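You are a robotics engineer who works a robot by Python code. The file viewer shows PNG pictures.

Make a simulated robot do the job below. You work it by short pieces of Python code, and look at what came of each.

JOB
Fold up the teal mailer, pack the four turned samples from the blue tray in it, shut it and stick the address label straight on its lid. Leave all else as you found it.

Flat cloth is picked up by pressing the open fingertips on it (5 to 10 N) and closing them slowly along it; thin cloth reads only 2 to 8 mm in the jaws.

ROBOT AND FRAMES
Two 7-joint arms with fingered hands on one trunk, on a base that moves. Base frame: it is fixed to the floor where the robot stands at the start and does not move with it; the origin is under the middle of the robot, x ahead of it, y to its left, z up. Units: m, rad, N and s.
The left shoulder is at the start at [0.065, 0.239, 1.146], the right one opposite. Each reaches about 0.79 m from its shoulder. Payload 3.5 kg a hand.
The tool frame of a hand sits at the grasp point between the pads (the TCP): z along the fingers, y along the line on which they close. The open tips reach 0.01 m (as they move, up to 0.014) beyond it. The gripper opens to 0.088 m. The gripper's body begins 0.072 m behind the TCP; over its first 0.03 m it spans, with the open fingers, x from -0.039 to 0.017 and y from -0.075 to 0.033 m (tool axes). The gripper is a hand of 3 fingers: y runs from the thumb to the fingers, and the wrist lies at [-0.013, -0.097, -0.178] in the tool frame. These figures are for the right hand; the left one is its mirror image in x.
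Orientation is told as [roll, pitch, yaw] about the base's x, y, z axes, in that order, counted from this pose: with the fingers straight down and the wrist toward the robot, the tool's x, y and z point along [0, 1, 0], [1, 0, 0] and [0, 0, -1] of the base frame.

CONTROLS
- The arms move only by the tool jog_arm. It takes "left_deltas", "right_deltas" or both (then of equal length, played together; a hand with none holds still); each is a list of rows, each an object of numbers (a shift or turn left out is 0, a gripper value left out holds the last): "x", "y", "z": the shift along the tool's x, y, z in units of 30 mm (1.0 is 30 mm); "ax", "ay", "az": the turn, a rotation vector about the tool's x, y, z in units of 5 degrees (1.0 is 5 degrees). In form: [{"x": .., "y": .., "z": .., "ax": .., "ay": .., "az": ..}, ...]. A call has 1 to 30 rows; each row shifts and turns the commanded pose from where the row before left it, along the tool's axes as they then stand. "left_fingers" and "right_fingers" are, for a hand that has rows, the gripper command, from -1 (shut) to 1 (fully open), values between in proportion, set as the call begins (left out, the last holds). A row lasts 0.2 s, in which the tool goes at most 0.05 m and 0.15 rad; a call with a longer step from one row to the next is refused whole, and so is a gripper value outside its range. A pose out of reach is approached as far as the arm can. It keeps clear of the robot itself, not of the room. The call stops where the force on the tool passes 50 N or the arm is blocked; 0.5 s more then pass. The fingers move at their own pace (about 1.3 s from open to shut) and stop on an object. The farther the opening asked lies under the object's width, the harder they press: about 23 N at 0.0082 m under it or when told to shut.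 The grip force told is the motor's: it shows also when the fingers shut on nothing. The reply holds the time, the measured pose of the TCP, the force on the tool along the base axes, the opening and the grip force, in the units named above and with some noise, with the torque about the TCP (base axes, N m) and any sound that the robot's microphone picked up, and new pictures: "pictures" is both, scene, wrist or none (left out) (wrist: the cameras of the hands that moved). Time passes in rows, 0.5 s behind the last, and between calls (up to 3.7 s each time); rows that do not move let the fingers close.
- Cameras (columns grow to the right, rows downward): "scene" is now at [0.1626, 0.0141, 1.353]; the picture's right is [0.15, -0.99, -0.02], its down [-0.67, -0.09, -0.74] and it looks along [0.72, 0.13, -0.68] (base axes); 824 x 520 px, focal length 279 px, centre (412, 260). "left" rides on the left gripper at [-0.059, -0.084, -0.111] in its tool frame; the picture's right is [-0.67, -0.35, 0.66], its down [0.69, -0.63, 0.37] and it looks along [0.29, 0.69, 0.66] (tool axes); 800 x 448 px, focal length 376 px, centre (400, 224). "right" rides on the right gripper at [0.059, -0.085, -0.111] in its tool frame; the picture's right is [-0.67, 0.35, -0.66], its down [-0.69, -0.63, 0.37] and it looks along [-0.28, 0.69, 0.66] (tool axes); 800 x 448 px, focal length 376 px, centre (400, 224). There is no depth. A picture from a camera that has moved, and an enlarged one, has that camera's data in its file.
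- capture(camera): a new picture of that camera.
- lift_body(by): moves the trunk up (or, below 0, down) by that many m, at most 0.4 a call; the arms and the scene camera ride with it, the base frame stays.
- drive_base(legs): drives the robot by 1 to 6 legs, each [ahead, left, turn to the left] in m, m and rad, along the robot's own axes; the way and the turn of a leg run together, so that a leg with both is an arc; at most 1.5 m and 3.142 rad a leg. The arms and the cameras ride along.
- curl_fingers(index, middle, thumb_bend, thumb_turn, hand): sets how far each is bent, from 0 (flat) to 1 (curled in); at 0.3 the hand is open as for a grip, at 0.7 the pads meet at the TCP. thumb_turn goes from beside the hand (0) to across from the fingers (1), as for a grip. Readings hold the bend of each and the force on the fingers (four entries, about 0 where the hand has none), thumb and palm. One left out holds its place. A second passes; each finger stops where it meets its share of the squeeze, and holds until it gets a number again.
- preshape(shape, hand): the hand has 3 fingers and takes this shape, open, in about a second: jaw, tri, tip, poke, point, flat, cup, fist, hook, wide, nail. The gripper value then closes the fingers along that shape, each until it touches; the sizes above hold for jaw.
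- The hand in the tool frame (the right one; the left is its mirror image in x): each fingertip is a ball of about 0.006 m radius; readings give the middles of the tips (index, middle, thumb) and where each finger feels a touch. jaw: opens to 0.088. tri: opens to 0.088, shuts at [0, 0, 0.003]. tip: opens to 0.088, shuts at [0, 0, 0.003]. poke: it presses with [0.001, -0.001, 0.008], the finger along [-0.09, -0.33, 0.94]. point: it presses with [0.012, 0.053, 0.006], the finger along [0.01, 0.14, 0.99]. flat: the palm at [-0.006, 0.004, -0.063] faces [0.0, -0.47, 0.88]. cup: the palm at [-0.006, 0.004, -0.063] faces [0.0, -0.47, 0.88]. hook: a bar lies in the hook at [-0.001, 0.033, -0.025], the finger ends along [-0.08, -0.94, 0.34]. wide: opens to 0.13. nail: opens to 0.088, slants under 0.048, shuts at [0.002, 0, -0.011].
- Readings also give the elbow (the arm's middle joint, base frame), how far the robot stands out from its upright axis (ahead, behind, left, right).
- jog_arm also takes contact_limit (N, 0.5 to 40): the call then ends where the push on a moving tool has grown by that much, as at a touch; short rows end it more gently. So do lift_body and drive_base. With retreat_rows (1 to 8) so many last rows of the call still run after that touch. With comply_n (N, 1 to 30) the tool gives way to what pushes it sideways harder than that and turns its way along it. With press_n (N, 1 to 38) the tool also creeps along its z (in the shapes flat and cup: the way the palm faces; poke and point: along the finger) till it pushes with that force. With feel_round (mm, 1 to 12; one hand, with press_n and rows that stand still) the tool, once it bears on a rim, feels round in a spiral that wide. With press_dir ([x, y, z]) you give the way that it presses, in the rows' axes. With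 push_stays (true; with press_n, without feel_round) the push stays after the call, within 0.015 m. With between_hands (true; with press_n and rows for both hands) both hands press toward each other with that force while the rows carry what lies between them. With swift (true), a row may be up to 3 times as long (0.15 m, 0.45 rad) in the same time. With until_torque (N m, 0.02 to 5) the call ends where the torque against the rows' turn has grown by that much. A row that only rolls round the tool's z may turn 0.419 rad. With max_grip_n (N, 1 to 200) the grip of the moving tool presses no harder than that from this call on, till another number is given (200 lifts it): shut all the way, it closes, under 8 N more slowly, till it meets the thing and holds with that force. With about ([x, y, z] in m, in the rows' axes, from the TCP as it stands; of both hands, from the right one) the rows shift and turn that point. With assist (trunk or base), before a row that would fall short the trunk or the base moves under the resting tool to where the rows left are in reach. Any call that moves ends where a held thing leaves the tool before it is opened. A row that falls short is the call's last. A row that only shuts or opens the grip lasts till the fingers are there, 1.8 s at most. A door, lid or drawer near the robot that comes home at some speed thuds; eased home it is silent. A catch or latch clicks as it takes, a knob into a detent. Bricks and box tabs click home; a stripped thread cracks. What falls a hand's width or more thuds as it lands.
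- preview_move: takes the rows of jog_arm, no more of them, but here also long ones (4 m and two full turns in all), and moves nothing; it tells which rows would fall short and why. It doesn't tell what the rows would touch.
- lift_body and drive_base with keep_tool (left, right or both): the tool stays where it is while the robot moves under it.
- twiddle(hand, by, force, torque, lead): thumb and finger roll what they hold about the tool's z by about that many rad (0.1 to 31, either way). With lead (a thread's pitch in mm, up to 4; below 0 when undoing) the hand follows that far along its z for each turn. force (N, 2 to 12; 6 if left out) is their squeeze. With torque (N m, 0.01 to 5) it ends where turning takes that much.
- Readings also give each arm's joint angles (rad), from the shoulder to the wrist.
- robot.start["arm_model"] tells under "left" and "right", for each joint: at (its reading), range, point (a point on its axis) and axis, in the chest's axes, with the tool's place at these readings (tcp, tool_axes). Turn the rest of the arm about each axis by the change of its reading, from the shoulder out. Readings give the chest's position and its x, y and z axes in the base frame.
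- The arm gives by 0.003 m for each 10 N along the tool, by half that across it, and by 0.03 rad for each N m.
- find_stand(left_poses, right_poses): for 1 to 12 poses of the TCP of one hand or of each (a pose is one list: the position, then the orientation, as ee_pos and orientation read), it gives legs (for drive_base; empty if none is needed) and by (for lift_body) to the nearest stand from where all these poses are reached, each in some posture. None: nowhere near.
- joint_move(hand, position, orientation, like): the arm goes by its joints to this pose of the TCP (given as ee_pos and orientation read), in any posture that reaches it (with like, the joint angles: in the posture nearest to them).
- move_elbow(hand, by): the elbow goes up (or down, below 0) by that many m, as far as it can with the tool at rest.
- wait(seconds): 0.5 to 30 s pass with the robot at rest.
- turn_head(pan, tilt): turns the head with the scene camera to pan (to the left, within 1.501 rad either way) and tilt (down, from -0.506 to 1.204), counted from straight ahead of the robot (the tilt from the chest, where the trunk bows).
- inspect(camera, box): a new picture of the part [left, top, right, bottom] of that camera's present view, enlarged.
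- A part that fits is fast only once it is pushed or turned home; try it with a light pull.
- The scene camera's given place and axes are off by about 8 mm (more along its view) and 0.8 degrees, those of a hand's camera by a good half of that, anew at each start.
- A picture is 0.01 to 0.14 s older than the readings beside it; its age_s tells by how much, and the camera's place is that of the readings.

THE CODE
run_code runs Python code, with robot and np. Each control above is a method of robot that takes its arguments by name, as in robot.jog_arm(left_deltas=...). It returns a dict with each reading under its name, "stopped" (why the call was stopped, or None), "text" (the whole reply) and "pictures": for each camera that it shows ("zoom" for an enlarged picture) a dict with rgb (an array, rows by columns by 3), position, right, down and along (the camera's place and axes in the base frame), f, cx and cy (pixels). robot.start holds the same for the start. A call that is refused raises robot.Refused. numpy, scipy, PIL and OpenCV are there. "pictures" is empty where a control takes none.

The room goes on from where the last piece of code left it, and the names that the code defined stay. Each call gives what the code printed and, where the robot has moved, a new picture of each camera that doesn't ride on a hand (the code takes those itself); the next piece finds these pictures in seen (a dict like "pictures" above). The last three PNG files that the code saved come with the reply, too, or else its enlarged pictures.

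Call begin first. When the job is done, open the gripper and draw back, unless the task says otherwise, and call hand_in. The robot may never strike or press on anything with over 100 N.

Request:
begin()

```text
The code runs in /workdir/runs/start0.
time_s: 0.0
left_ee_pos: [0.5193, 0.1892, 0.9389]
left_orientation: [-0.001, 0.001, 0.001]
left_contact_force: [0.7, 0.4, -0.2]
left_wrist_torque: [0.01, 0.01, 0.02]
left_opening: 0.0879
left_gripper_force: 0.0
left_shape: jaw
left_bend: [0.3, 0.3, 0.3, 0.97]
left_finger forces: [0.0, 0.0, 0.0, 0.1, 0.0, 0.1]
left_fingertips: [[-0.0053, 0.0493, 0.0019], [0.009, 0.0497, 0.0022], [-0.0005, -0.0493, 0.0004]]
left_joint angles: [0.679, 0.08, 0.052, 2.037, 0.949, -2.457, 1.087]
left_elbow: [0.2364, 0.2378, 0.9019]
right_ee_pos: [0.5268, -0.1886, 1.0242]
right_orientation: [-0.001, 0.0, 0.0]
right_contact_force: [0.4, 0.6, 0.1]
right_wrist_torque: [0.03, 0.02, -0.01]
right_opening: 0.0876
right_gripper_force: 0.0
right_shape: jaw
right_bend: [0.3, 0.3, 0.3, 0.97]
right_finger forces: [0.0, 0.1, 0.0, 0.1, 0.0, 0.0]
right_fingertips: [[0.0044, 0.0489, 0.0016], [-0.0092, 0.0503, 0.003], [-0.0001, -0.0506, 0.0004]]
right_joint angles: [1.571, 1.243, -1.232, 2.037, -2.468, 1.539, -2.356]
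right_elbow: [0.2817, -0.4483, 1.2067]
trunk travel left (down, up): [-0.225, 0.23]
robot x, y, heading: [0.0016, 0.0018, 0.002]
stands out: [0.592, 0.23, 0.302, 0.515]
chest position: [0.0158, -0.0015, 1.1477]
chest axes: [[0.9897, 0.0001, -0.143], [0.0, 1.0, 0.0006], [0.143, -0.0005, 0.9897]]
head pan, tilt: [0.154, 0.602]
at 0 s; pictures: scene
```

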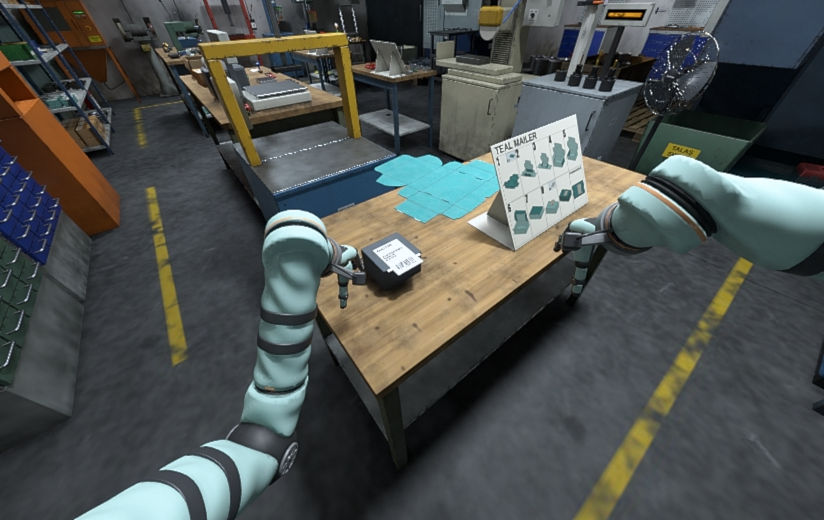

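```python
from PIL import Image
import json, os
def save(p, name):
    Image.fromarray(p['rgb']).save(name)
r = robot.inspect(camera='scene', box=[470,105,610,255])
print(r['text'])
p=r['pictures']['zoom']; print({k:v for k,v in p.items() if k!='rgb'}, p['rgb'].shape)
save(p,'a.png')
r = robot.inspect(camera='scene', box=[360,130,520,240]); save(r['pictures']['zoom'],'b.png')
r = robot.inspect(camera='scene', box=[340,215,440,305]); save(r['pictures']['zoom'],'c.png')
print(robot.start.keys())
print(robot.start['arm_model'])
```

```text
3.47 times; it has an f, cx and cy of its own
{'position': array([0.1626, 0.0141, 1.353 ]), 'right': array([ 0.1515, -0.9882, -0.0224]), 'down': array([-0.672 , -0.0863, -0.7355]), 'along': array([ 0.7249,  0.1265, -0.6772]), 'f': 967.8, 'cx': -31.7, 'cy': 537.3, 'age_s': 0.039} (520, 824, 3)
dict_keys(['stopped', 'text', 'time_s', 'left_ee_pos', 'left_orientation', 'left_contact_force', 'left_wrist_torque', 'left_opening', 'left_gripper_force', 'left_shape', 'left_bend', 'left_finger forces', 'left_fingertips', 'left_joint angles', 'left_elbow', 'right_ee_pos', 'right_orientation', 'right_contact_force', 'right_wrist_torque', 'right_opening', 'right_gripper_force', 'right_shape', 'right_bend', 'right_finger forces', 'right_fingertips', 'right_joint angles', 'right_elbow', 'trunk travel left (down, up)', 'robot x, y, heading', 'stands out', 'chest position', 'chest axes', 'head pan, tilt', 'pictures', 'arm_model'])
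{'left': {'at': [0.67841, 0.07976, 0.05201, 2.03697, 0.95033, -2.4576, 1.08734], 'range': [[-1.15192, 2.96706], [-0.40143, 2.56563], [-2.56563, 2.56563], [0.03491, 2.51327], [-2.86234, 2.86234], [-2.86234, 2.86234], [-3.00197, 3.00197]], 'point': [[0.0361, 0.1736, 0.0007], [0.0486, 0.2397, 0.0049], [0.1042, 0.2411, -0.0663], [0.2564, 0.2405, -0.2149], [0.3211, 0.2276, -0.1453], [0.4033, 0.203, 0.0292], [0.4424, 0.203, -0.0095]], 'axis': [[0.0009, -0.9555, -0.295], [0.7766, -0.1852, 0.6022], [-0.615, -0.0154, 0.7884], [-0.0962, -0.9909, -0.0944], [-0.4227, 0.1265, -0.8974], [-0.8947, -0.403, -0.1927], [-0.7106, 0.0, 0.7036]], 'slides': [False, False, False, False, False, False, False], 'tcp': [0.5248, 0.1903, -0.1328], 'tool_axes': [[-0.0004, 1.0, -0.0004], [0.9896, 0.0004, 0.1441], [0.1441, -0.0004, -0.9896]]}, 'right': {'at': [1.57132, 1.2425, -1.2315, 2.03732, -2.46842, 1.53868, -2.35672], 'range': [[-1.15192, 2.96706], [-0.40143, 2.56563], [-2.56563, 2.56563], [0.03491, 2.51327], [-2.86234, 2.86234], [-2.86234, 2.86234], [-3.00197, 3.00197]], 'point': [[0.0361, -0.1724, 0.0009], [0.056, -0.2339, 0.02], [0.109, -0.3037, 0.0419], [0.2547, -0.4484, 0.0973], [0.3179, -0.3771, 0.1085], [0.3989, -0.2005, 0.1145], [0.438, -0.2005, 0.0759]], 'axis': [[-0.001, -0.9552, 0.296], [0.0036, -0.296, -0.9552], [0.5869, -0.7727, 0.2417], [-0.2729, 0.0923, 0.9576], [0.4168, 0.9084, 0.0312], [-0.0749, 0.612, -0.7873], [0.7111, -0.0002, -0.7031]], 'slides': [False, False, False, False, False, False, False], 'tcp': [0.5205, -0.1879, -0.0474], 'tool_axes': [[-0.0004, 1.0, -0.0007], [0.9895, 0.0005, 0.1447], [0.1447, -0.0006, -0.9895]]}}
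at 0 s; pictures: a.png, b.png, c.png
```

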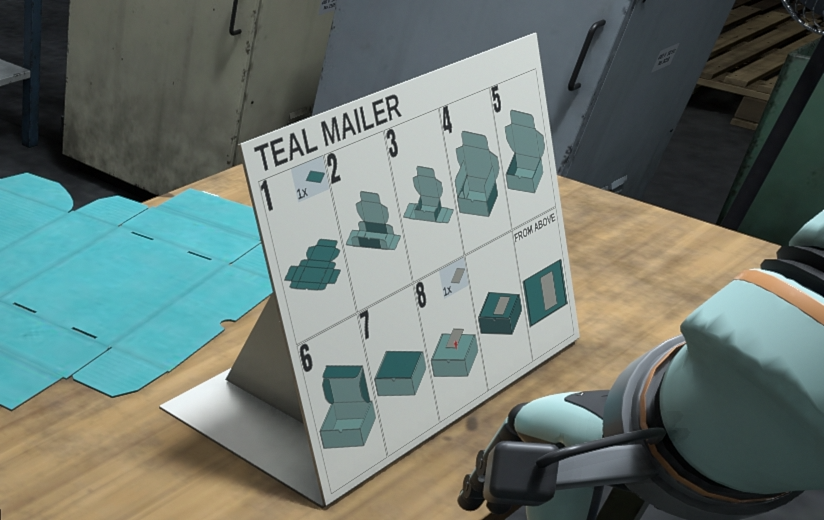

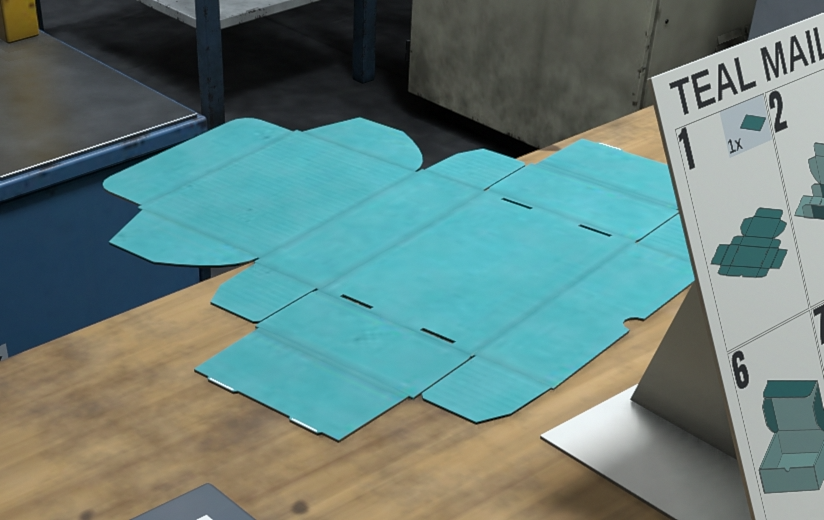

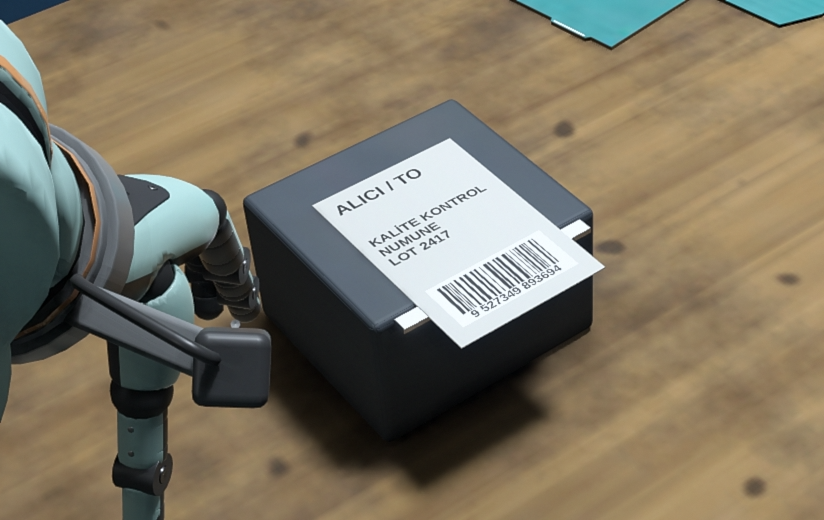

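```python
def zoom(cam, box, name):
    r = robot.inspect(camera=cam, box=box); p=r['pictures']['zoom']; save(p,name); return p
p0=seen['scene'] if 'seen' in globals() and 'scene' in seen else robot.start['pictures']['scene']
zoom('scene',[490,130,590,215],'a.png')
r=robot.turn_head(pan=-0.6,tilt=0.5); save(r['pictures']['scene'],'b.png')
r=robot.turn_head(pan=1.0,tilt=0.5); save(r['pictures']['scene'],'c.png')
r=robot.turn_head(pan=0.0,tilt=0.6)
```

```text
at 5 s; pictures: scene, a.png, b.png, c.png
```

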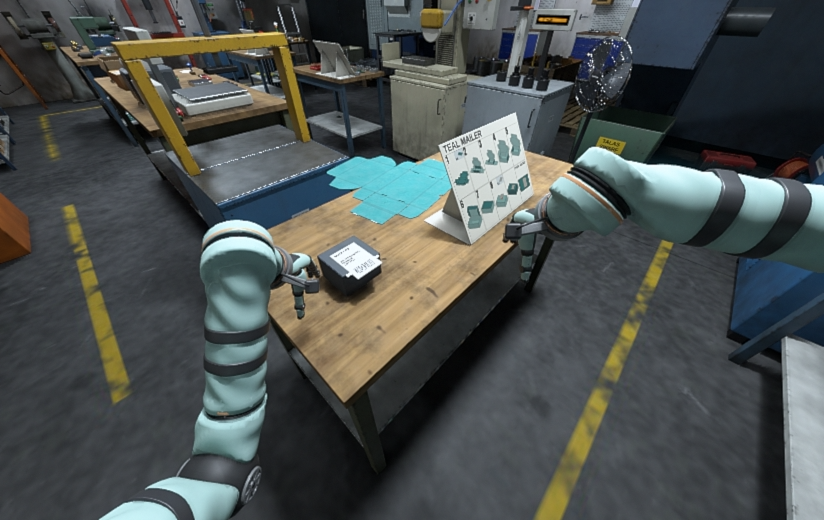

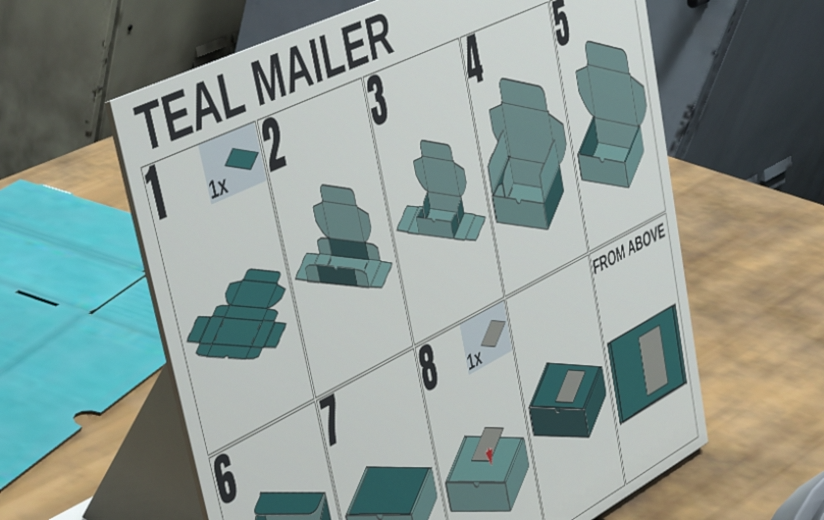

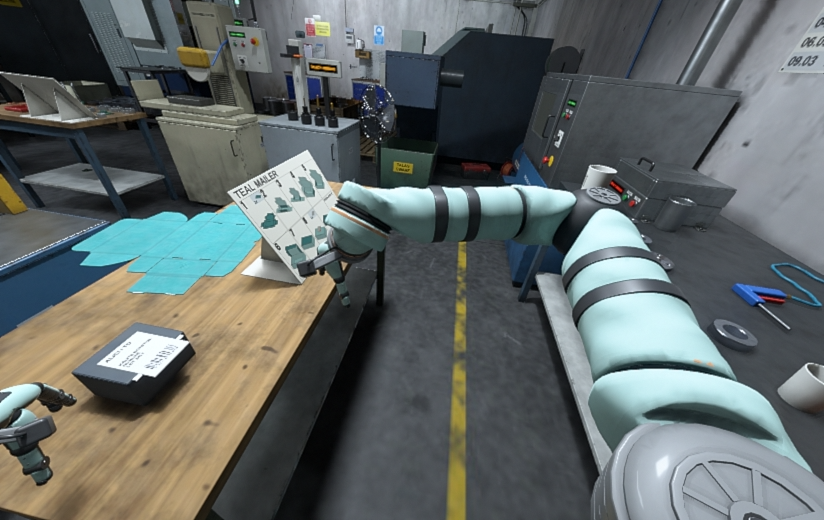

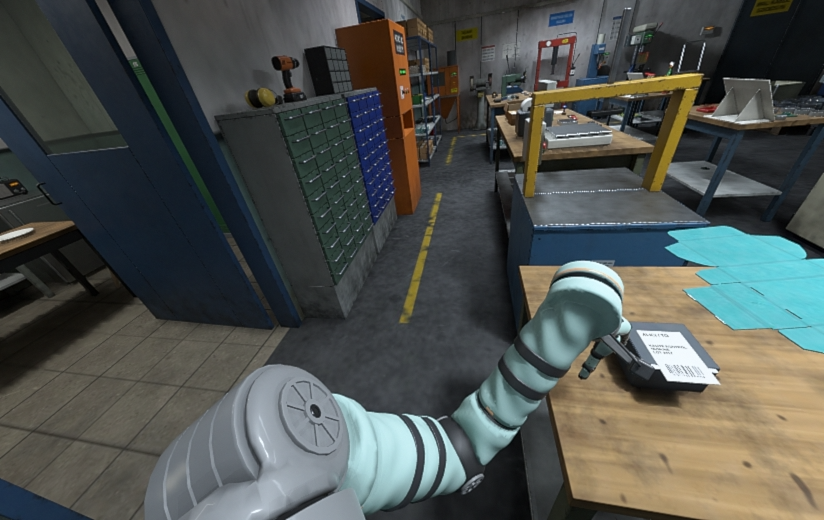

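```python
def ray(p,u,v):
    d=np.array(p['along'])+np.array(p['right'])*(u-p['cx'])/p['f']+np.array(p['down'])*(v-p['cy'])/p['f']
    return np.array(p['position']), d/np.linalg.norm(d)
def onz(p,u,v,z):
    o,d=ray(p,u,v); return o+d*(z-o[2])/d[2]
def proj(p,X):
    d=np.array(X)-np.array(p['position']); z=d@np.array(p['along'])
    return np.array([p['cx']+p['f']*(d@np.array(p['right']))/z, p['cy']+p['f']*(d@np.array(p['down']))/z])
def tri(obs):
    A=np.zeros((3,3));b=np.zeros(3)
    for p,u,v in obs:
        o,d=ray(p,u,v);M=np.eye(3)-np.outer(d,d);A+=M;b+=M@o
    X=np.linalg.solve(A,b)
    return X,[np.round(proj(p,X)-[u,v],1) for p,u,v in obs]
np.set_printoptions(precision=4,suppress=True,linewidth=160)
ps=seen['scene']
print(onz(ps,379,471,0), onz(ps,528,292,0))
for z in (0.7,0.75,0.8,0.85,0.9):
    print(z, onz(ps,347,401,z), onz(ps,572,164,z), onz(ps,268,309,z), onz(ps,440,155,z))
r=robot.capture(camera='left'); save(r['pictures']['left'],'a.png'); pl=r['pictures']['left']
r=robot.capture(camera='right'); save(r['pictures']['right'],'b.png'); pr=r['pictures']['right']
```

```text
[0.4107 0.1309 0.    ] [ 1.3367 -0.7352  0.    ]
0.7 [0.4095 0.1456 0.7   ] [ 1.6592 -0.8797  0.7   ] [0.6639 0.4194 0.7   ] [ 1.7834 -0.1602  0.7   ]
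0.75 [0.3907 0.1344 0.75  ] [ 1.5447 -0.8124  0.75  ] [0.6256 0.3873 0.75  ] [ 1.6595 -0.148   0.75  ]
0.8 [0.3719 0.1232 0.8   ] [ 1.4302 -0.7451  0.8   ] [0.5873 0.3551 0.8   ] [ 1.5355 -0.1357  0.8   ]
0.85 [0.3531 0.112  0.85  ] [ 1.3158 -0.6778  0.85  ] [0.5491 0.323  0.85  ] [ 1.4115 -0.1235  0.85  ]
0.9 [0.3343 0.1008 0.9   ] [ 1.2013 -0.6105  0.9   ] [0.5108 0.2908 0.9   ] [ 1.2875 -0.1113  0.9   ]
at 5 s; pictures: a.png, b.png
```

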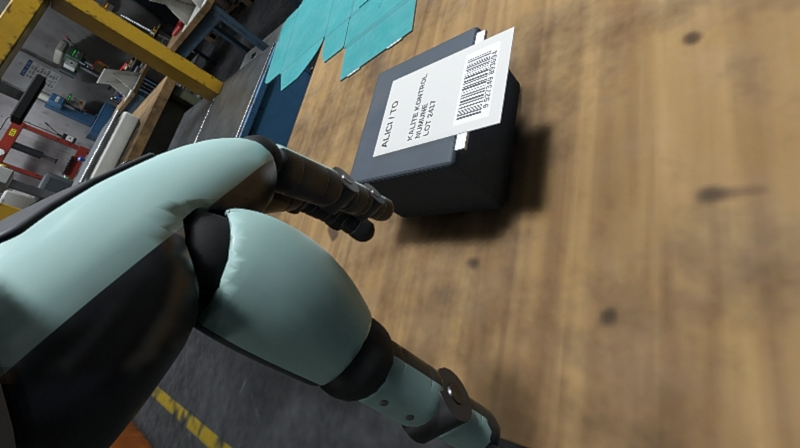

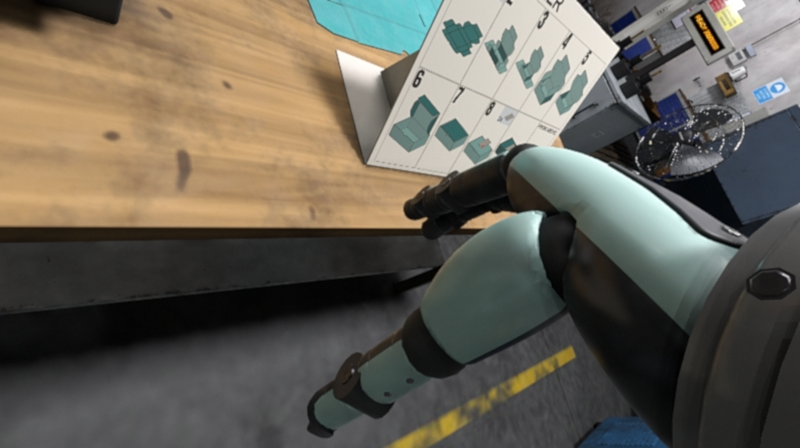

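```python
print(tri([(ps,470,245),(pr,367,164)]))
print(tri([(ps,424,220),(pr,336,50)]))
print(tri([(ps,381,262),(pl,514,27)]))
print(tri([(ps,357,280),(pl,500,122)]))
print(tri([(ps,382,223),(pl,413,31)]))
```

```text
(array([ 0.9074, -0.1993,  0.7371]), [array([0.2, 0.8]), array([ 0.8, -1.5])])
(array([ 1.0043, -0.0412,  0.7734]), [array([-0.1,  0.9]), array([ 1.6, -1.3])])
(array([0.6358, 0.0716, 0.908 ]), [array([0.5, 1.6]), array([-6.4, -2.9])])
(array([0.5681, 0.1165, 0.9237]), [array([0. , 0.2]), array([-1. , -0.7])])
(array([0.9112, 0.0938, 0.8209]), [array([1.7, 2.1]), array([-7.1, -0.5])])
at 5 s; pictures: none, as the robot has not moved
```

```python
for uv in [(410,188),(352,260),(470,245),(532,200)]:
    X=onz(ps,*uv,0.8); print(X, X[:2]@[0.774,-0.633], X[:2]@[0.633,0.774])
r=robot.turn_head(pan=-1.5,tilt=0.6); pa=r['pictures']['scene']; save(pa,'a.png')
r=robot.turn_head(pan=-0.9,tilt=0.9); pb=r['pictures']['scene']; save(pb,'b.png')
r=robot.turn_head(pan=0.6,tilt=0.3); pc=r['pictures']['scene']
zoom('scene',[300,100,700,350],'c.png')
```

```text
[1.1992 0.0104 0.8   ] 0.9216123475461849 0.7671818957451187
[0.7657 0.177  0.8   ] 0.480623261175566 0.621736611437523
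[ 0.8352 -0.1789  0.8   ] 0.759650775732153 0.39018026762570207
[ 1.1053 -0.4563  0.8   ] 1.1443659794936563 0.34649702885281225
at 11 s; pictures: scene, a.png, b.png, c.png
```

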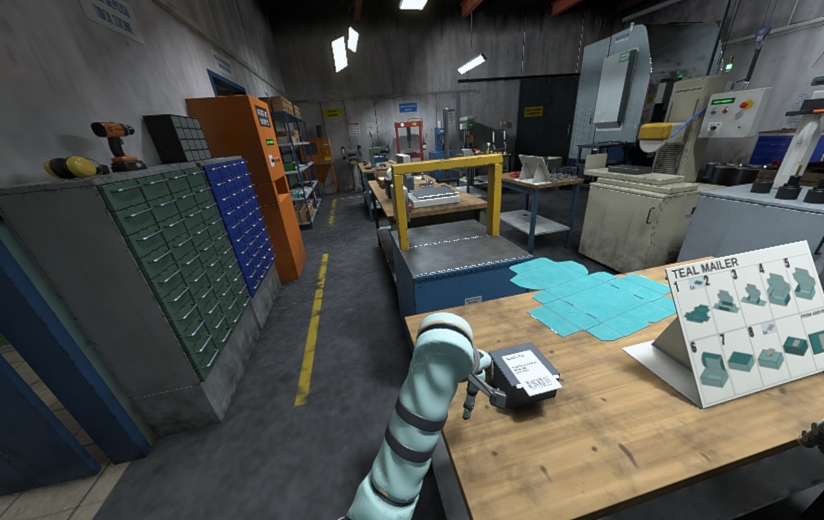

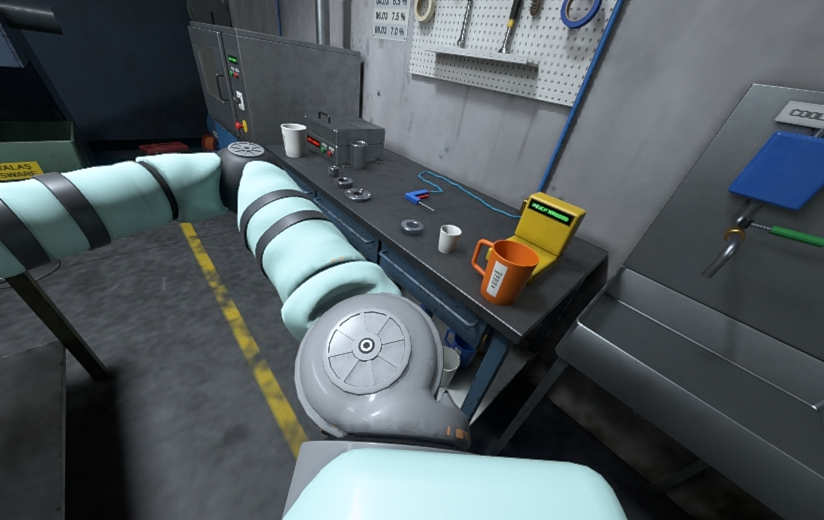

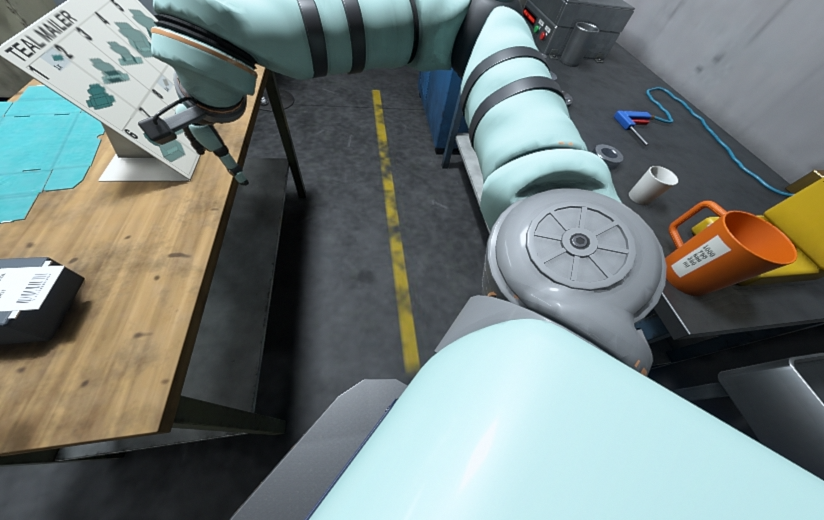

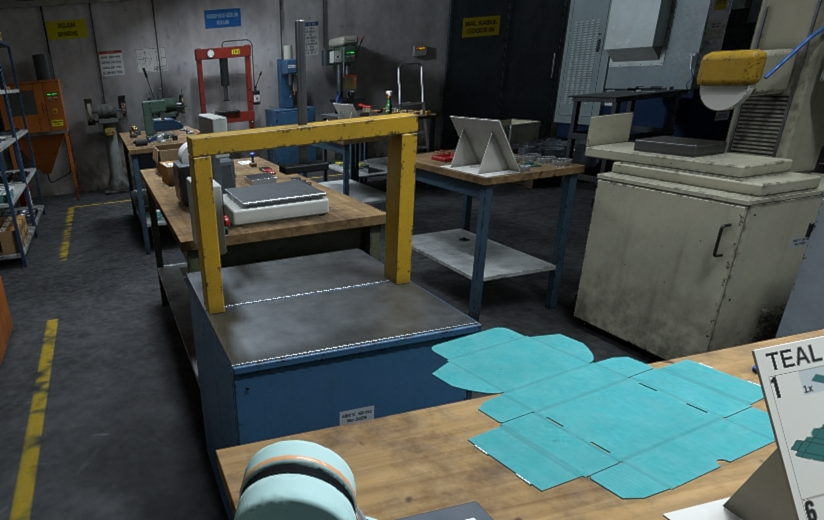

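```python
def uv(X): return np.array([X[:2]@[0.774,-0.633], X[:2]@[0.633,0.774], X[2]])
X,e=tri([(pa,515,343),(pb,690,334)]); print(X,e)
for z in (0.8,0.9):
    print(z,uv(onz(pa,515,343,z)),uv(onz(pa,275,145,z)),uv(onz(pa,557,350,z)))
print('floor',uv(onz(pa,467,425,0)),uv(onz(pb,445,166,0)),uv(onz(pb,410,370,0)),uv(onz(pb,376,90,0)),uv(onz(pb,302,197,0)),uv(onz(pb,282,433,0)))
for z in (0.75,0.8,0.85):
    print(z,uv(onz(pb,160,432,z)),uv(onz(pb,265,68,z)),uv(onz(pb,190,180,z)),uv(onz(pb,99,181,z)))
print(uv(onz(pc,405,316,0.8)))
```

```text
[-0.1306 -0.4202  1.008 ] [array([0.3, 0.3]), array([-0.2, -0.4])]
0.8 [ 0.1921 -0.6288  0.8   ] [ 2.0858 -0.8772  0.8   ] [ 0.1022 -0.7001  0.8   ]
0.9 [ 0.1793 -0.5227  0.9   ] [ 1.7384 -0.7272  0.9   ] [ 0.1053 -0.5814  0.9   ]
floor [ 0.2264 -0.8147  0.    ] [ 1.7551 -0.7317  0.    ] [ 0.3743 -0.1735  0.    ] [ 2.8585 -0.3656  0.    ] [1.5244 0.2918 0.    ] [0.2381 0.3691 0.    ]
0.75 [0.2183 0.3633 0.75  ] [1.4871 0.2809 0.75  ] [0.8323 0.4308 0.75  ] [0.8455 0.642  0.75  ]
0.8 [0.2107 0.334  0.8   ] [1.3706 0.2587 0.8   ] [0.772  0.3957 0.8   ] [0.7841 0.5888 0.8   ]
0.85 [0.2031 0.3048 0.85  ] [1.2542 0.2365 0.85  ] [0.7118 0.3607 0.85  ] [0.7227 0.5356 0.85  ]
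[0.2504 0.9593 0.8   ]
at 11 s; pictures: none, as the robot has not moved
```

```python
from scipy.spatial.transform import Rotation as Rot
R0=np.array([[0,1,0],[1,0,0],[0,0,-1.]]).T
def o2R(o): return Rot.from_euler('xyz',o).as_matrix()@R0
def R2o(R): return Rot.from_matrix(R@R0.T).as_euler('xyz')
S={'last':robot.start}
def upd(r):
    if 'left_ee_pos' in r: S['last']=r
    return r
def pose(h):
    r=S['last']; return np.array(r[h+'_ee_pos']), o2R(r[h+'_orientation'])
def mkrows(p0,Ra,way,step=0.03,astep=0.1,n=None):
    rows=[]
    for (p1,Rb) in way:
        p1=np.array(p1,float)
        rv=Rot.from_matrix(Ra.T@Rb).as_rotvec()
        k=n or max(1,int(np.ceil(max(np.linalg.norm(p1-p0)/step,np.linalg.norm(rv)/astep)-1e-9)))
        Rc=Ra
        for i in range(k):
            d=Rc.T@((p1-p0)/k)/0.03; a=rv/k/np.radians(5)
            rows.append(dict(x=float(d[0]),y=float(d[1]),z=float(d[2]),ax=float(a[0]),ay=float(a[1]),az=float(a[2])))
            Rc=Rc@Rot.from_rotvec(rv/k).as_matrix()
        p0,Ra=p1,Rb
    return rows
r=upd(robot.lift_body(by=0.2)); print(r['text'])
for h,y in (('left',0.2),('right',-0.2)):
    p,R=pose(h)
    rows=mkrows(p,R,[([0.40,y,1.22],R)])
    print(robot.preview_move(**{h+'_deltas':rows})['text'])
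```

```text
time_s: 13.6
left_ee_pos: [0.5194, 0.1883, 1.1373]
left_orientation: [0.0, 0.006, -0.001]
left_contact_force: [0.1, 0.5, 0.3]
left_wrist_torque: [0.0, 0.02, 0.0]
left_opening: 0.0879
left_gripper_force: 0.1
left_shape: jaw
left_bend: [0.3, 0.3, 0.3, 0.97]
left_finger forces: [0.1, 0.1, 0.1, 0.1, 0.0, 0.1]
left_fingertips: [[-0.0053, 0.0493, 0.0019], [0.009, 0.0497, 0.0022], [-0.0005, -0.0493, 0.0004]]
left_joint angles: [0.654, -0.197, 0.276, 1.843, 0.518, -2.183, 0.614]
left_elbow: [0.2081, 0.1677, 1.1297]
right_ee_pos: [0.5289, -0.1896, 1.2231]
right_orientation: [0.0, -0.002, 0.002]
right_contact_force: [-0.6, 0.9, 0.3]
right_wrist_torque: [-0.03, 0.0, -0.03]
right_opening: 0.0877
right_gripper_force: 0.2
right_shape: jaw
right_bend: [0.3, 0.3, 0.3, 0.97]
right_finger forces: [0.0, 0.0, 0.0, 0.1, 0.1, 0.0]
right_fingertips: [[0.0044, 0.0489, 0.0016], [-0.0092, 0.0503, 0.003], [-0.0001, -0.0506, 0.0004]]
right_joint angles: [1.56, 1.133, -1.429, 1.85, -2.37, 1.351, -2.332]
right_elbow: [0.2528, -0.4285, 1.4348]
trunk travel left (down, up): [-0.425, 0.03]
robot x, y, heading: [0.0016, 0.0018, 0.002]
stands out: [0.593, 0.23, 0.311, 0.5]
chest position: [-0.0254, -0.0011, 1.3523]
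chest axes: [[1.0, 0.0, -0.0056], [0.0, 1.0, 0.0008], [0.0056, -0.0008, 1.0]]
head pan, tilt: [0.602, 0.302]
every row is in reach
left fingertips at the last pose, as now bent (base frame): [[0.447, 0.196, 1.22], [0.448, 0.21, 1.219], [0.348, 0.201, 1.222]]
every row is in reach
right fingertips at the last pose, as now bent (base frame): [[0.446, -0.193, 1.22], [0.448, -0.207, 1.219], [0.348, -0.199, 1.221]]
at 14 s; pictures: scene
```

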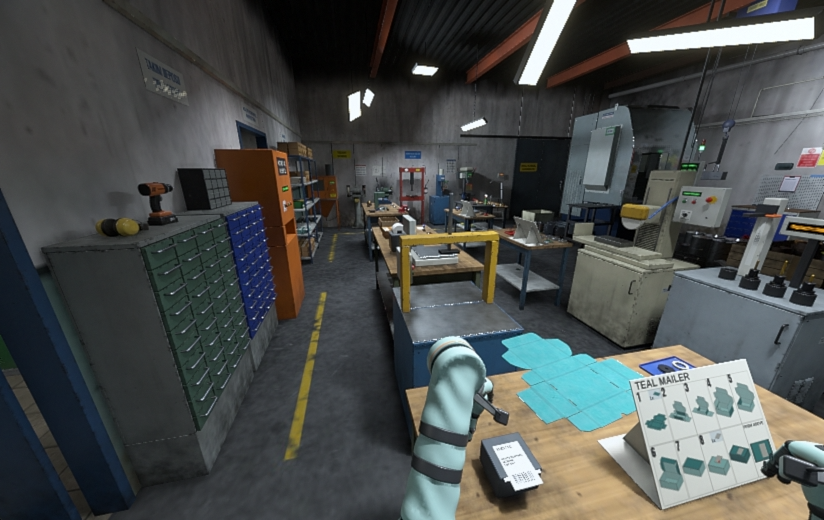

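```python
def brief(r,hs=('left','right')):
    s=f"t={r['time_s']} stopped={r['stopped']}"
    for h in hs:
        s+=f"\n {h}: p={np.array(r[h+'_ee_pos'])} o={np.array(r[h+'_orientation'])} F={r[h+'_contact_force']} open={r[h+'_opening']} g={r[h+'_gripper_force']}"
    print(s)
for h,y in (('left',0.22),('right',-0.22)):
    p,R=pose(h)
    rows=mkrows(p,R,[([0.40,y,1.22],R)])
    r=upd(robot.jog_arm(**{h+'_deltas':rows}))
brief(r); print(r['stands out'])
r=upd(robot.turn_head(pan=0.0,tilt=0.7)); pd_=r['pictures']['scene']
```

```text
t=18.4 stopped=None
 left: p=[0.3987 0.2203 1.2206] o=[0.    0.003 0.001] F=[-0.1, 0.8, 0.0] open=0.0879 g=0.1
 right: p=[ 0.3972 -0.2196  1.2214] o=[ 0.    -0.003  0.002] F=[-0.4, 0.2, 0.5] open=0.0877 g=0.1
[0.463, 0.23, 0.549, 0.556]
at 20 s; pictures: scene
```

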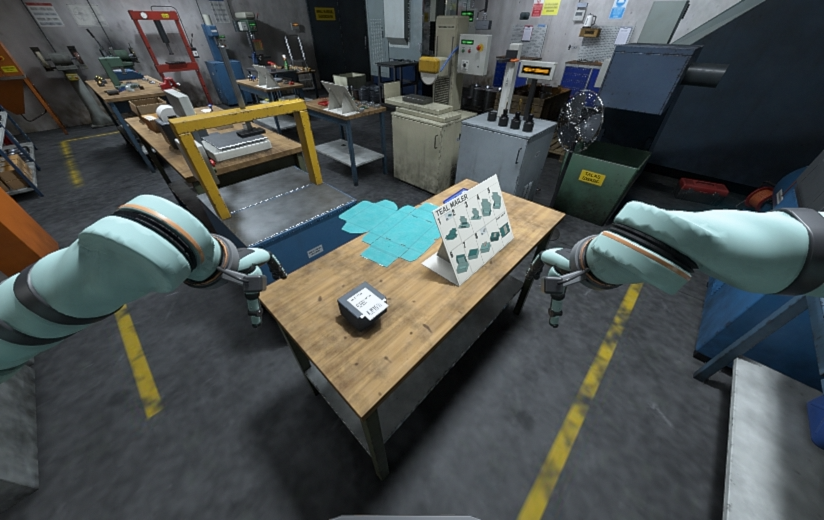

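```python
print(tri([(ps,347,401),(pd_,361,417)]))
print(tri([(ps,470,245),(pd_,459,286)]))
print(tri([(ps,439,146),(pd_,433,209)]))
print(tri([(ps,517,113),(pd_,497,174)]))
for c in [(361,417),(566,214),(468,179),(259,297)]:
    print(onz(pd_,*c,0.8))
r=upd(robot.drive_base(legs=[[0,0,0.82]])); print(r['stopped'], r['robot x, y, heading'])
r=upd(robot.drive_base(legs=[[-0.05,-0.75,0]])); print(r['stopped'], r['robot x, y, heading'])
r=upd(robot.turn_head(pan=0.0,tilt=0.8))
```

```text
(array([0.4188, 0.1518, 0.6723]), [array([-0.1,  0.5]), array([ 0.1, -0.4])])
(array([ 0.8335, -0.1783,  0.8014]), [array([-0.1, -0. ]), array([0.1, 0. ])])
(array([ 0.9772, -0.0756,  1.0513]), [array([-0.2, -0. ]), array([0.1, 0. ])])
(array([ 1.2452, -0.3675,  1.0677]), [array([-0.6, -0.2]), array([0.5, 0.1])])
[0.3704 0.1301 0.8   ]
[ 1.3622 -0.8075  0.8   ]
[ 1.7935 -0.3584  0.8   ]
[0.7783 0.5607 0.8   ]
None [-0.0029, -0.0045, 0.819]
None [0.5202, -0.5544, 0.807]
at 28 s; pictures: scene
```

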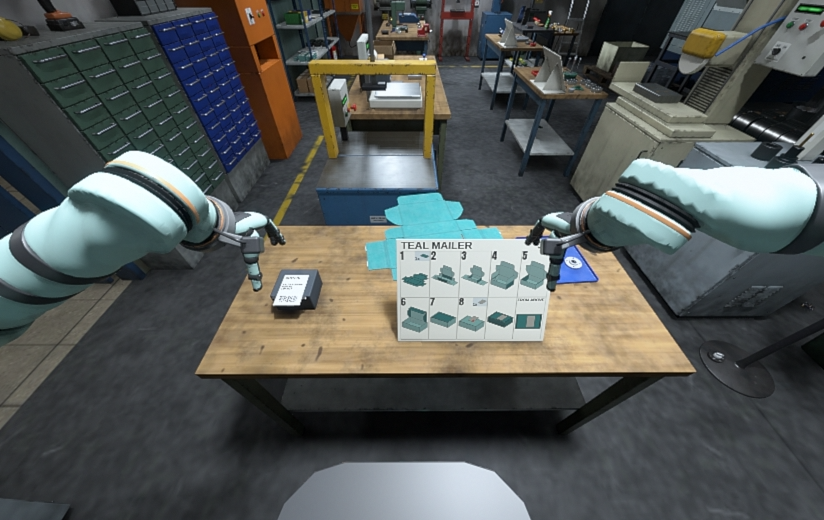

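```python
pe=seen['scene']
zoom('scene',[394,236,500,300],'a.png')
zoom('scene',[460,236,566,300],'b.png')
zoom('scene',[394,275,554,345],'c.png')
for c in [(196,375),(695,373),(398,341),(543,340)]:
    print(onz(pe,*c,0.8))
```

```text
[0.3584 0.1234 0.8   ]
[ 1.3364 -0.8016  0.8   ]
[ 0.8178 -0.1774  0.8   ]
[ 1.129  -0.4697  0.8   ]
at 28 s; pictures: a.png, b.png, c.png
```

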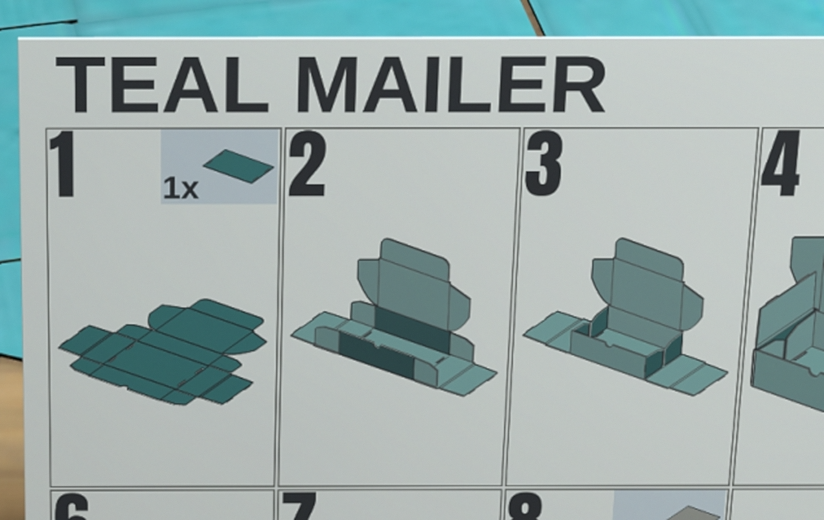

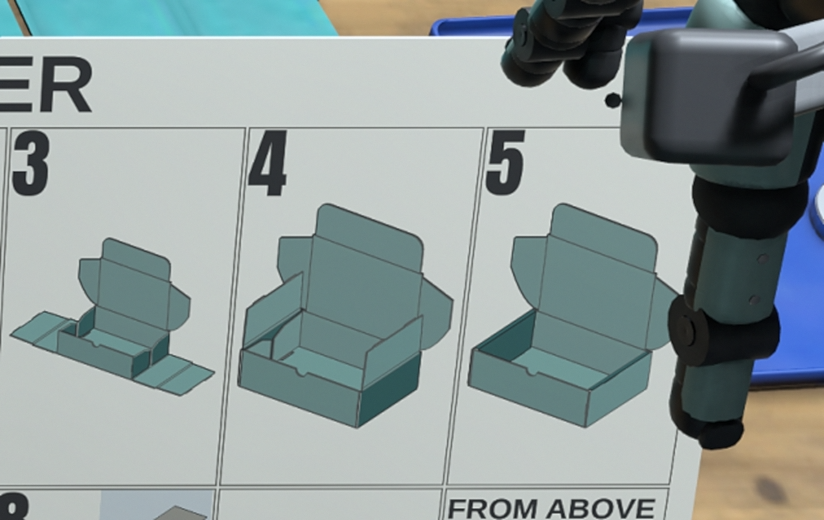

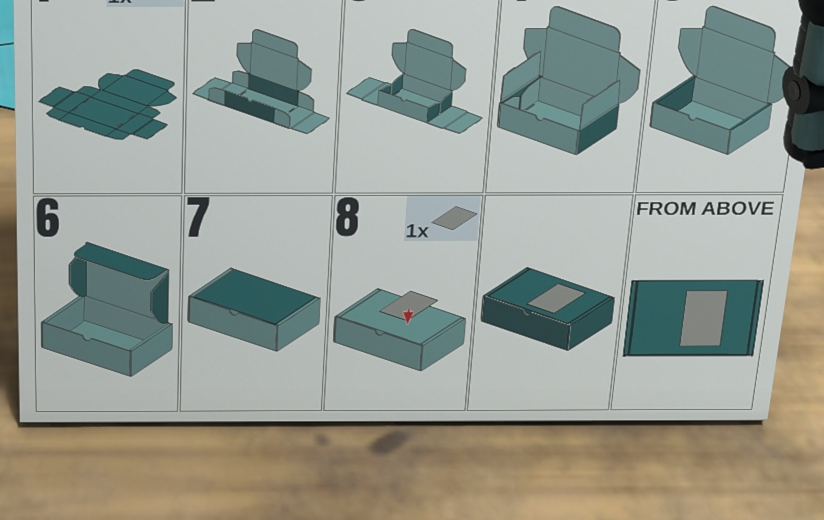

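```python
TH=0.813
RT=Rot.from_euler('z',TH).as_matrix()
def W(X): return RT@np.array(X,float)
def T(X): return RT.T@np.array(X,float)
def tpose(h):
    p,R=pose(h); return T(p), RT.T@R
def onT(p,u,v,z=0.8): return T(onz(p,u,v,z))
def projT(p,X): return proj(p,W(X))
def triT(obs):
    X,e=tri(obs); return T(X),e
def ori(roll=0,pitch=0,yaw=0): return o2R(np.radians([roll,pitch,yaw]))
def base():
    b=S['last']['robot x, y, heading']; X=T([b[0],b[1],0]); return np.array([X[0],X[1],b[2]-TH])
def st(hs=('left','right')):
    r=S['last']; s=f"t={r['time_s']} stopped={r['stopped']}"
    for h in hs:
        p,R=tpose(h)
        s+=f"\n {h}: p={p} o={np.round(np.degrees(R2o(R)),1)} F={np.round(T(r[h+'_contact_force']),1)} open={r[h+'_opening']} g={r[h+'_gripper_force']} ff={r[h+'_finger forces']}"
    print(s)
def go(h,way,step=0.03,astep=0.1,n=None,grip=None,quiet=False,**kw):
    p,R=tpose(h)
    w=[]
    for x in way:
        if isinstance(x,tuple): w.append((np.array(x[0],float),x[1]))
        else: w.append((np.array(x,float), w[-1][1] if w else R))
    rows=mkrows(p,R,w,step,astep,n)
    while rows:
        a={h+'_deltas':rows[:30]}; rows=rows[30:]
        if grip is not None: a[h+'_fingers']=grip
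        r=upd(robot.jog_arm(**a,**kw))
        if r['stopped']: break
    if not quiet: st([h])
    return r
print(base()); st()
zoom('scene',[505,305,555,337],'a.png')
go('right',[[0.30,-1.12,1.25]])
go('left',[[0.30,-0.42,1.25]])
pf=robot.capture(camera='scene')['pictures']['scene']
pz1=zoom('scene',[490,215,620,297],'b.png')
pz2=zoom('scene',[355,185,515,290],'c.png')
```

```text
[-0.0451 -0.7587 -0.006 ]
t=27.6 stopped=None
 left: p=[ 0.3534 -0.5357  1.2199] o=[-0.1  0.2 -0.1] F=[0.1 0.4 0.4] open=0.0879 g=0.1 ff=[0.0, 0.1, 0.0, 0.0, 0.0, 0.0]
 right: p=[ 0.3495 -0.9755  1.2213] o=[-0.  -0.2 -0.3] F=[-0.  -0.7 -0.9] open=0.0877 g=0.1 ff=[0.0, 0.1, 0.0, 0.1, 0.1, 0.1]
t=29.3 stopped=None
 right: p=[ 0.3008 -1.12    1.2492] o=[-0.  -0.2 -0.3] F=[0.2 0.2 1.4] open=0.0877 g=0.2 ff=[0.0, 0.0, 0.1, 0.0, 0.1, 0.0]
t=31.5 stopped=None
 left: p=[ 0.2981 -0.4199  1.2526] o=[-0.1  0.2 -0.1] F=[ 0.6  0.5 -0.2] open=0.0879 g=0.1 ff=[0.1, 0.0, 0.1, 0.0, 0.0, 0.1]
at 31 s; pictures: scene, a.png, b.png, c.png
```

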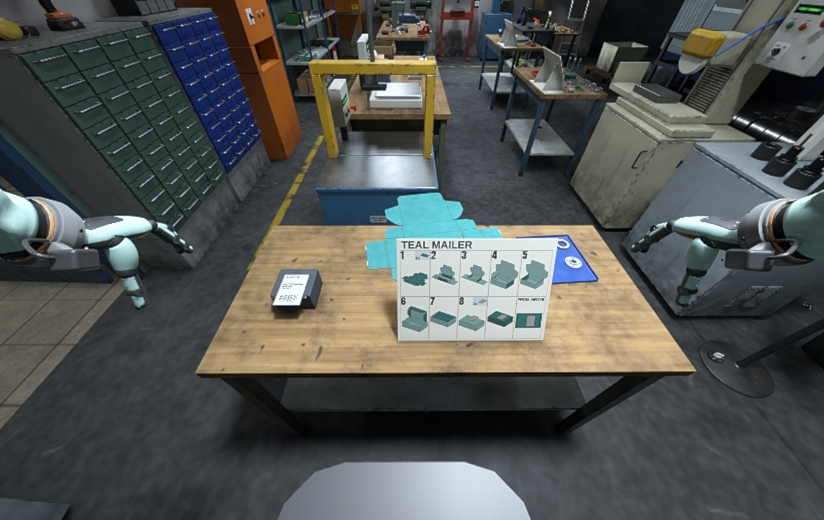

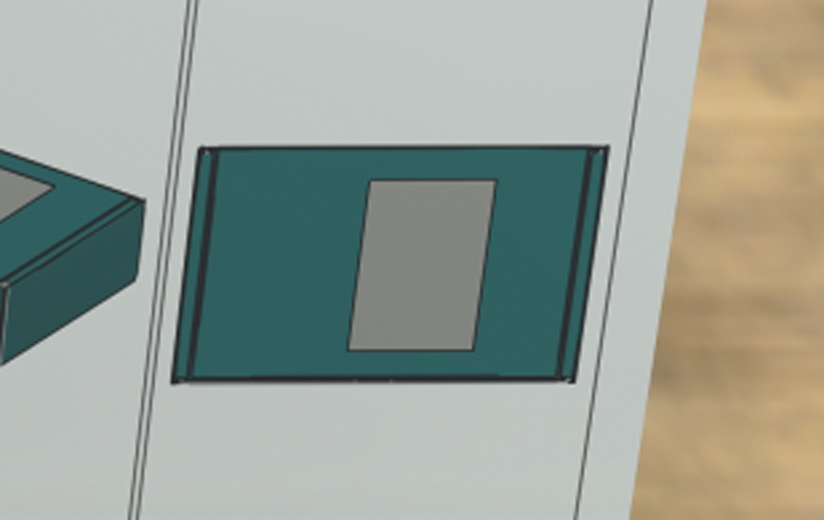

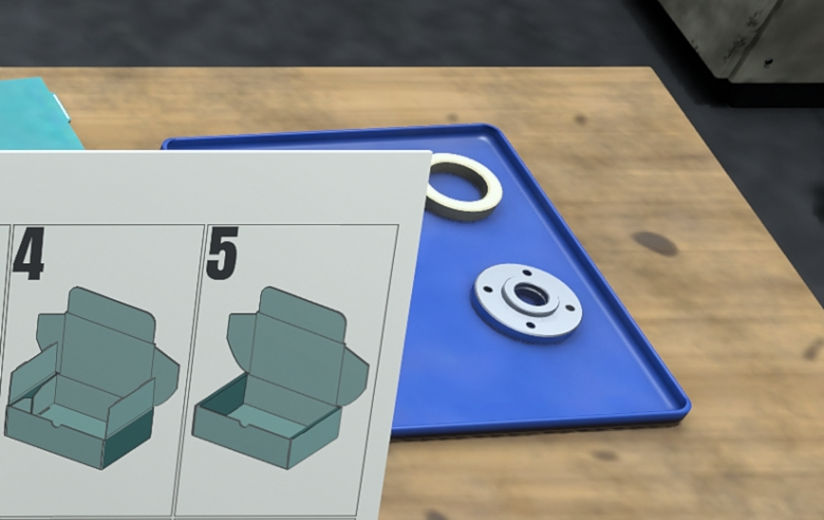

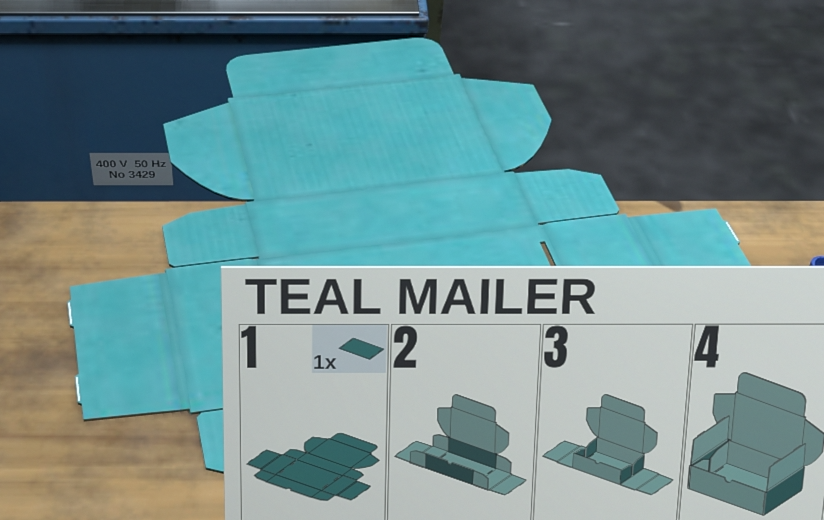

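```python
pz3=zoom('scene',[385,228,575,348],'a.png')
for name,obs in dict(TL=[(ps,439,146),(pd_,433,209),(pf,396.5,238.5)],TR=[(ps,517,113),(pd_,497,174),(pf,558,238.7)],BL=[(ps,470,245),(pd_,459,286),(pf,398,341)],BR=[(pd_,513,237),(pf,543,340)]).items():
    print(name,triT(obs))
print('base plate rear left',onT(ps,424,220),onT(pd_,421,263))
for c in [(196,375),(695,373),(594,226),(272,226)]: print('table',onT(pf,*c))
for c in [(228,60),(440,40),(70,286),(83,419),(718,208),(253,201),(506,172),(258,258),(163,225),(164,125),(552,120)]:
    print(c,onT(pz2,*c,0.803))
for c in [(163,142),(497,125),(692,412)]: print('tray',onT(pz1,*c,0.81))
```

```text
TL (array([ 0.5806, -0.7177,  1.0755]), [array([ 0.4, -1.2]), array([0.3, 2.2]), array([ 0.3, -1.9])])
TR (array([ 0.5783, -1.1369,  1.0736]), [array([-0.2, -0.2]), array([0.5, 0.9]), array([ 0.1, -1.4])])
BL (array([ 0.4336, -0.7161,  0.8118]), [array([0.8, 0.6]), array([0.6, 1. ]), array([ 0. , -2.6])])
BR (array([ 0.4344, -1.1365,  0.815 ]), [array([1.2, 1.3]), array([-0.3, -2.8])])
base plate rear left [ 0.6385 -0.7328  0.8   ] [ 0.6392 -0.7289  0.8   ]
table [ 0.3344 -0.176   0.8   ]
table [ 0.3351 -1.5206  0.8   ]
table [ 0.961  -1.5337  0.8   ]
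table [ 0.9657 -0.1625  0.8   ]
(228, 60) [ 1.1781 -0.6917  0.803 ]
(440, 40) [ 1.2124 -0.8991  0.803 ]
(70, 286) [ 0.8554 -0.5749  0.803 ]
(83, 419) [ 0.7114 -0.6004  0.803 ]
(718, 208) [ 0.952  -1.1168  0.803 ]
(253, 201) [ 0.9628 -0.7199  0.803 ]
(506, 172) [ 1.0023 -0.9413  0.803 ]
(258, 258) [ 0.8889 -0.7254  0.803 ]
(163, 225) [ 0.9312 -0.6448  0.803 ]
(164, 125) [ 1.0727 -0.6366  0.803 ]
(552, 120) [ 1.0792 -0.9918  0.803 ]
tray [ 0.8777 -1.1755  0.81  ]
tray [ 0.8934 -1.394   0.81  ]
tray [ 0.654  -1.4066  0.81  ]
at 31 s; pictures: a.png
```

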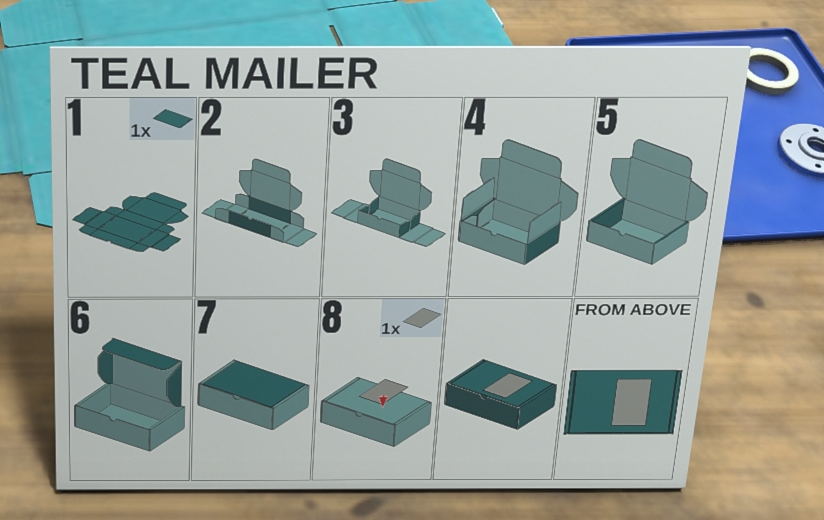

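```python
for z in (0.15,0.25,0.35): print(z,onT(pf,405,462,z),onT(pf,280,510,z),'shelf',onT(pf,430,411,z))
print('feet',onT(pf,305,435,0),onT(pf,560,434,0))
def wp(X,R): 
    return [float(a) for a in list(W(X))+list(R2o(RT@R))]
for X,pit in (([0.86,-0.36,1.06],0),([0.86,-0.36,1.06],15),([0.575,-0.927,1.06],20),([0.75,-0.8,0.81],0),([0.75,-0.8,0.81],-30)):
    print(X,pit,robot.find_stand(left_poses=[wp(X,ori(0,pit,0))])['text'])
print(ori(0,20,0))
pz4=zoom('scene',[255,255,345,320],'a.png')
```

```text
0.15 [ 0.2343 -0.7272  0.15  ] [ 0.0887 -0.2607  0.15  ] shelf [ 0.4257 -0.8394  0.15  ]
0.25 [ 0.22   -0.7292  0.25  ] [ 0.0847 -0.2959  0.25  ] shelf [ 0.3977 -0.8334  0.25  ]
0.35 [ 0.2057 -0.7312  0.35  ] [ 0.0808 -0.3311  0.35  ] shelf [ 0.3697 -0.8274  0.35  ]
feet [ 0.3641 -0.2407  0.    ] [ 0.3639 -1.4716  0.    ]
[0.86, -0.36, 1.06] 0 legs: [[0.15, 0.225, 0.0], [0.0, 0.0, -1.571]]
by: -0.1
[0.86, -0.36, 1.06] 15 legs: [[0.15, 0.375, 0.0], [0.0, 0.0, -1.571]]
by: -0.1
[0.575, -0.927, 1.06] 20 legs: [[0.15, -0.225, 0.0]]
by: 0.0
[0.75, -0.8, 0.81] 0 legs: [[0.15, -0.15, 0.0]]
by: -0.3
[0.75, -0.8, 0.81] -30 legs: [[0.075, -0.075, 0.0]]
by: -0.4
[[ 0.      0.9397 -0.342 ]
 [ 1.      0.      0.    ]
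 [ 0.     -0.342  -0.9397]]
at 31 s; pictures: scene, a.png
```

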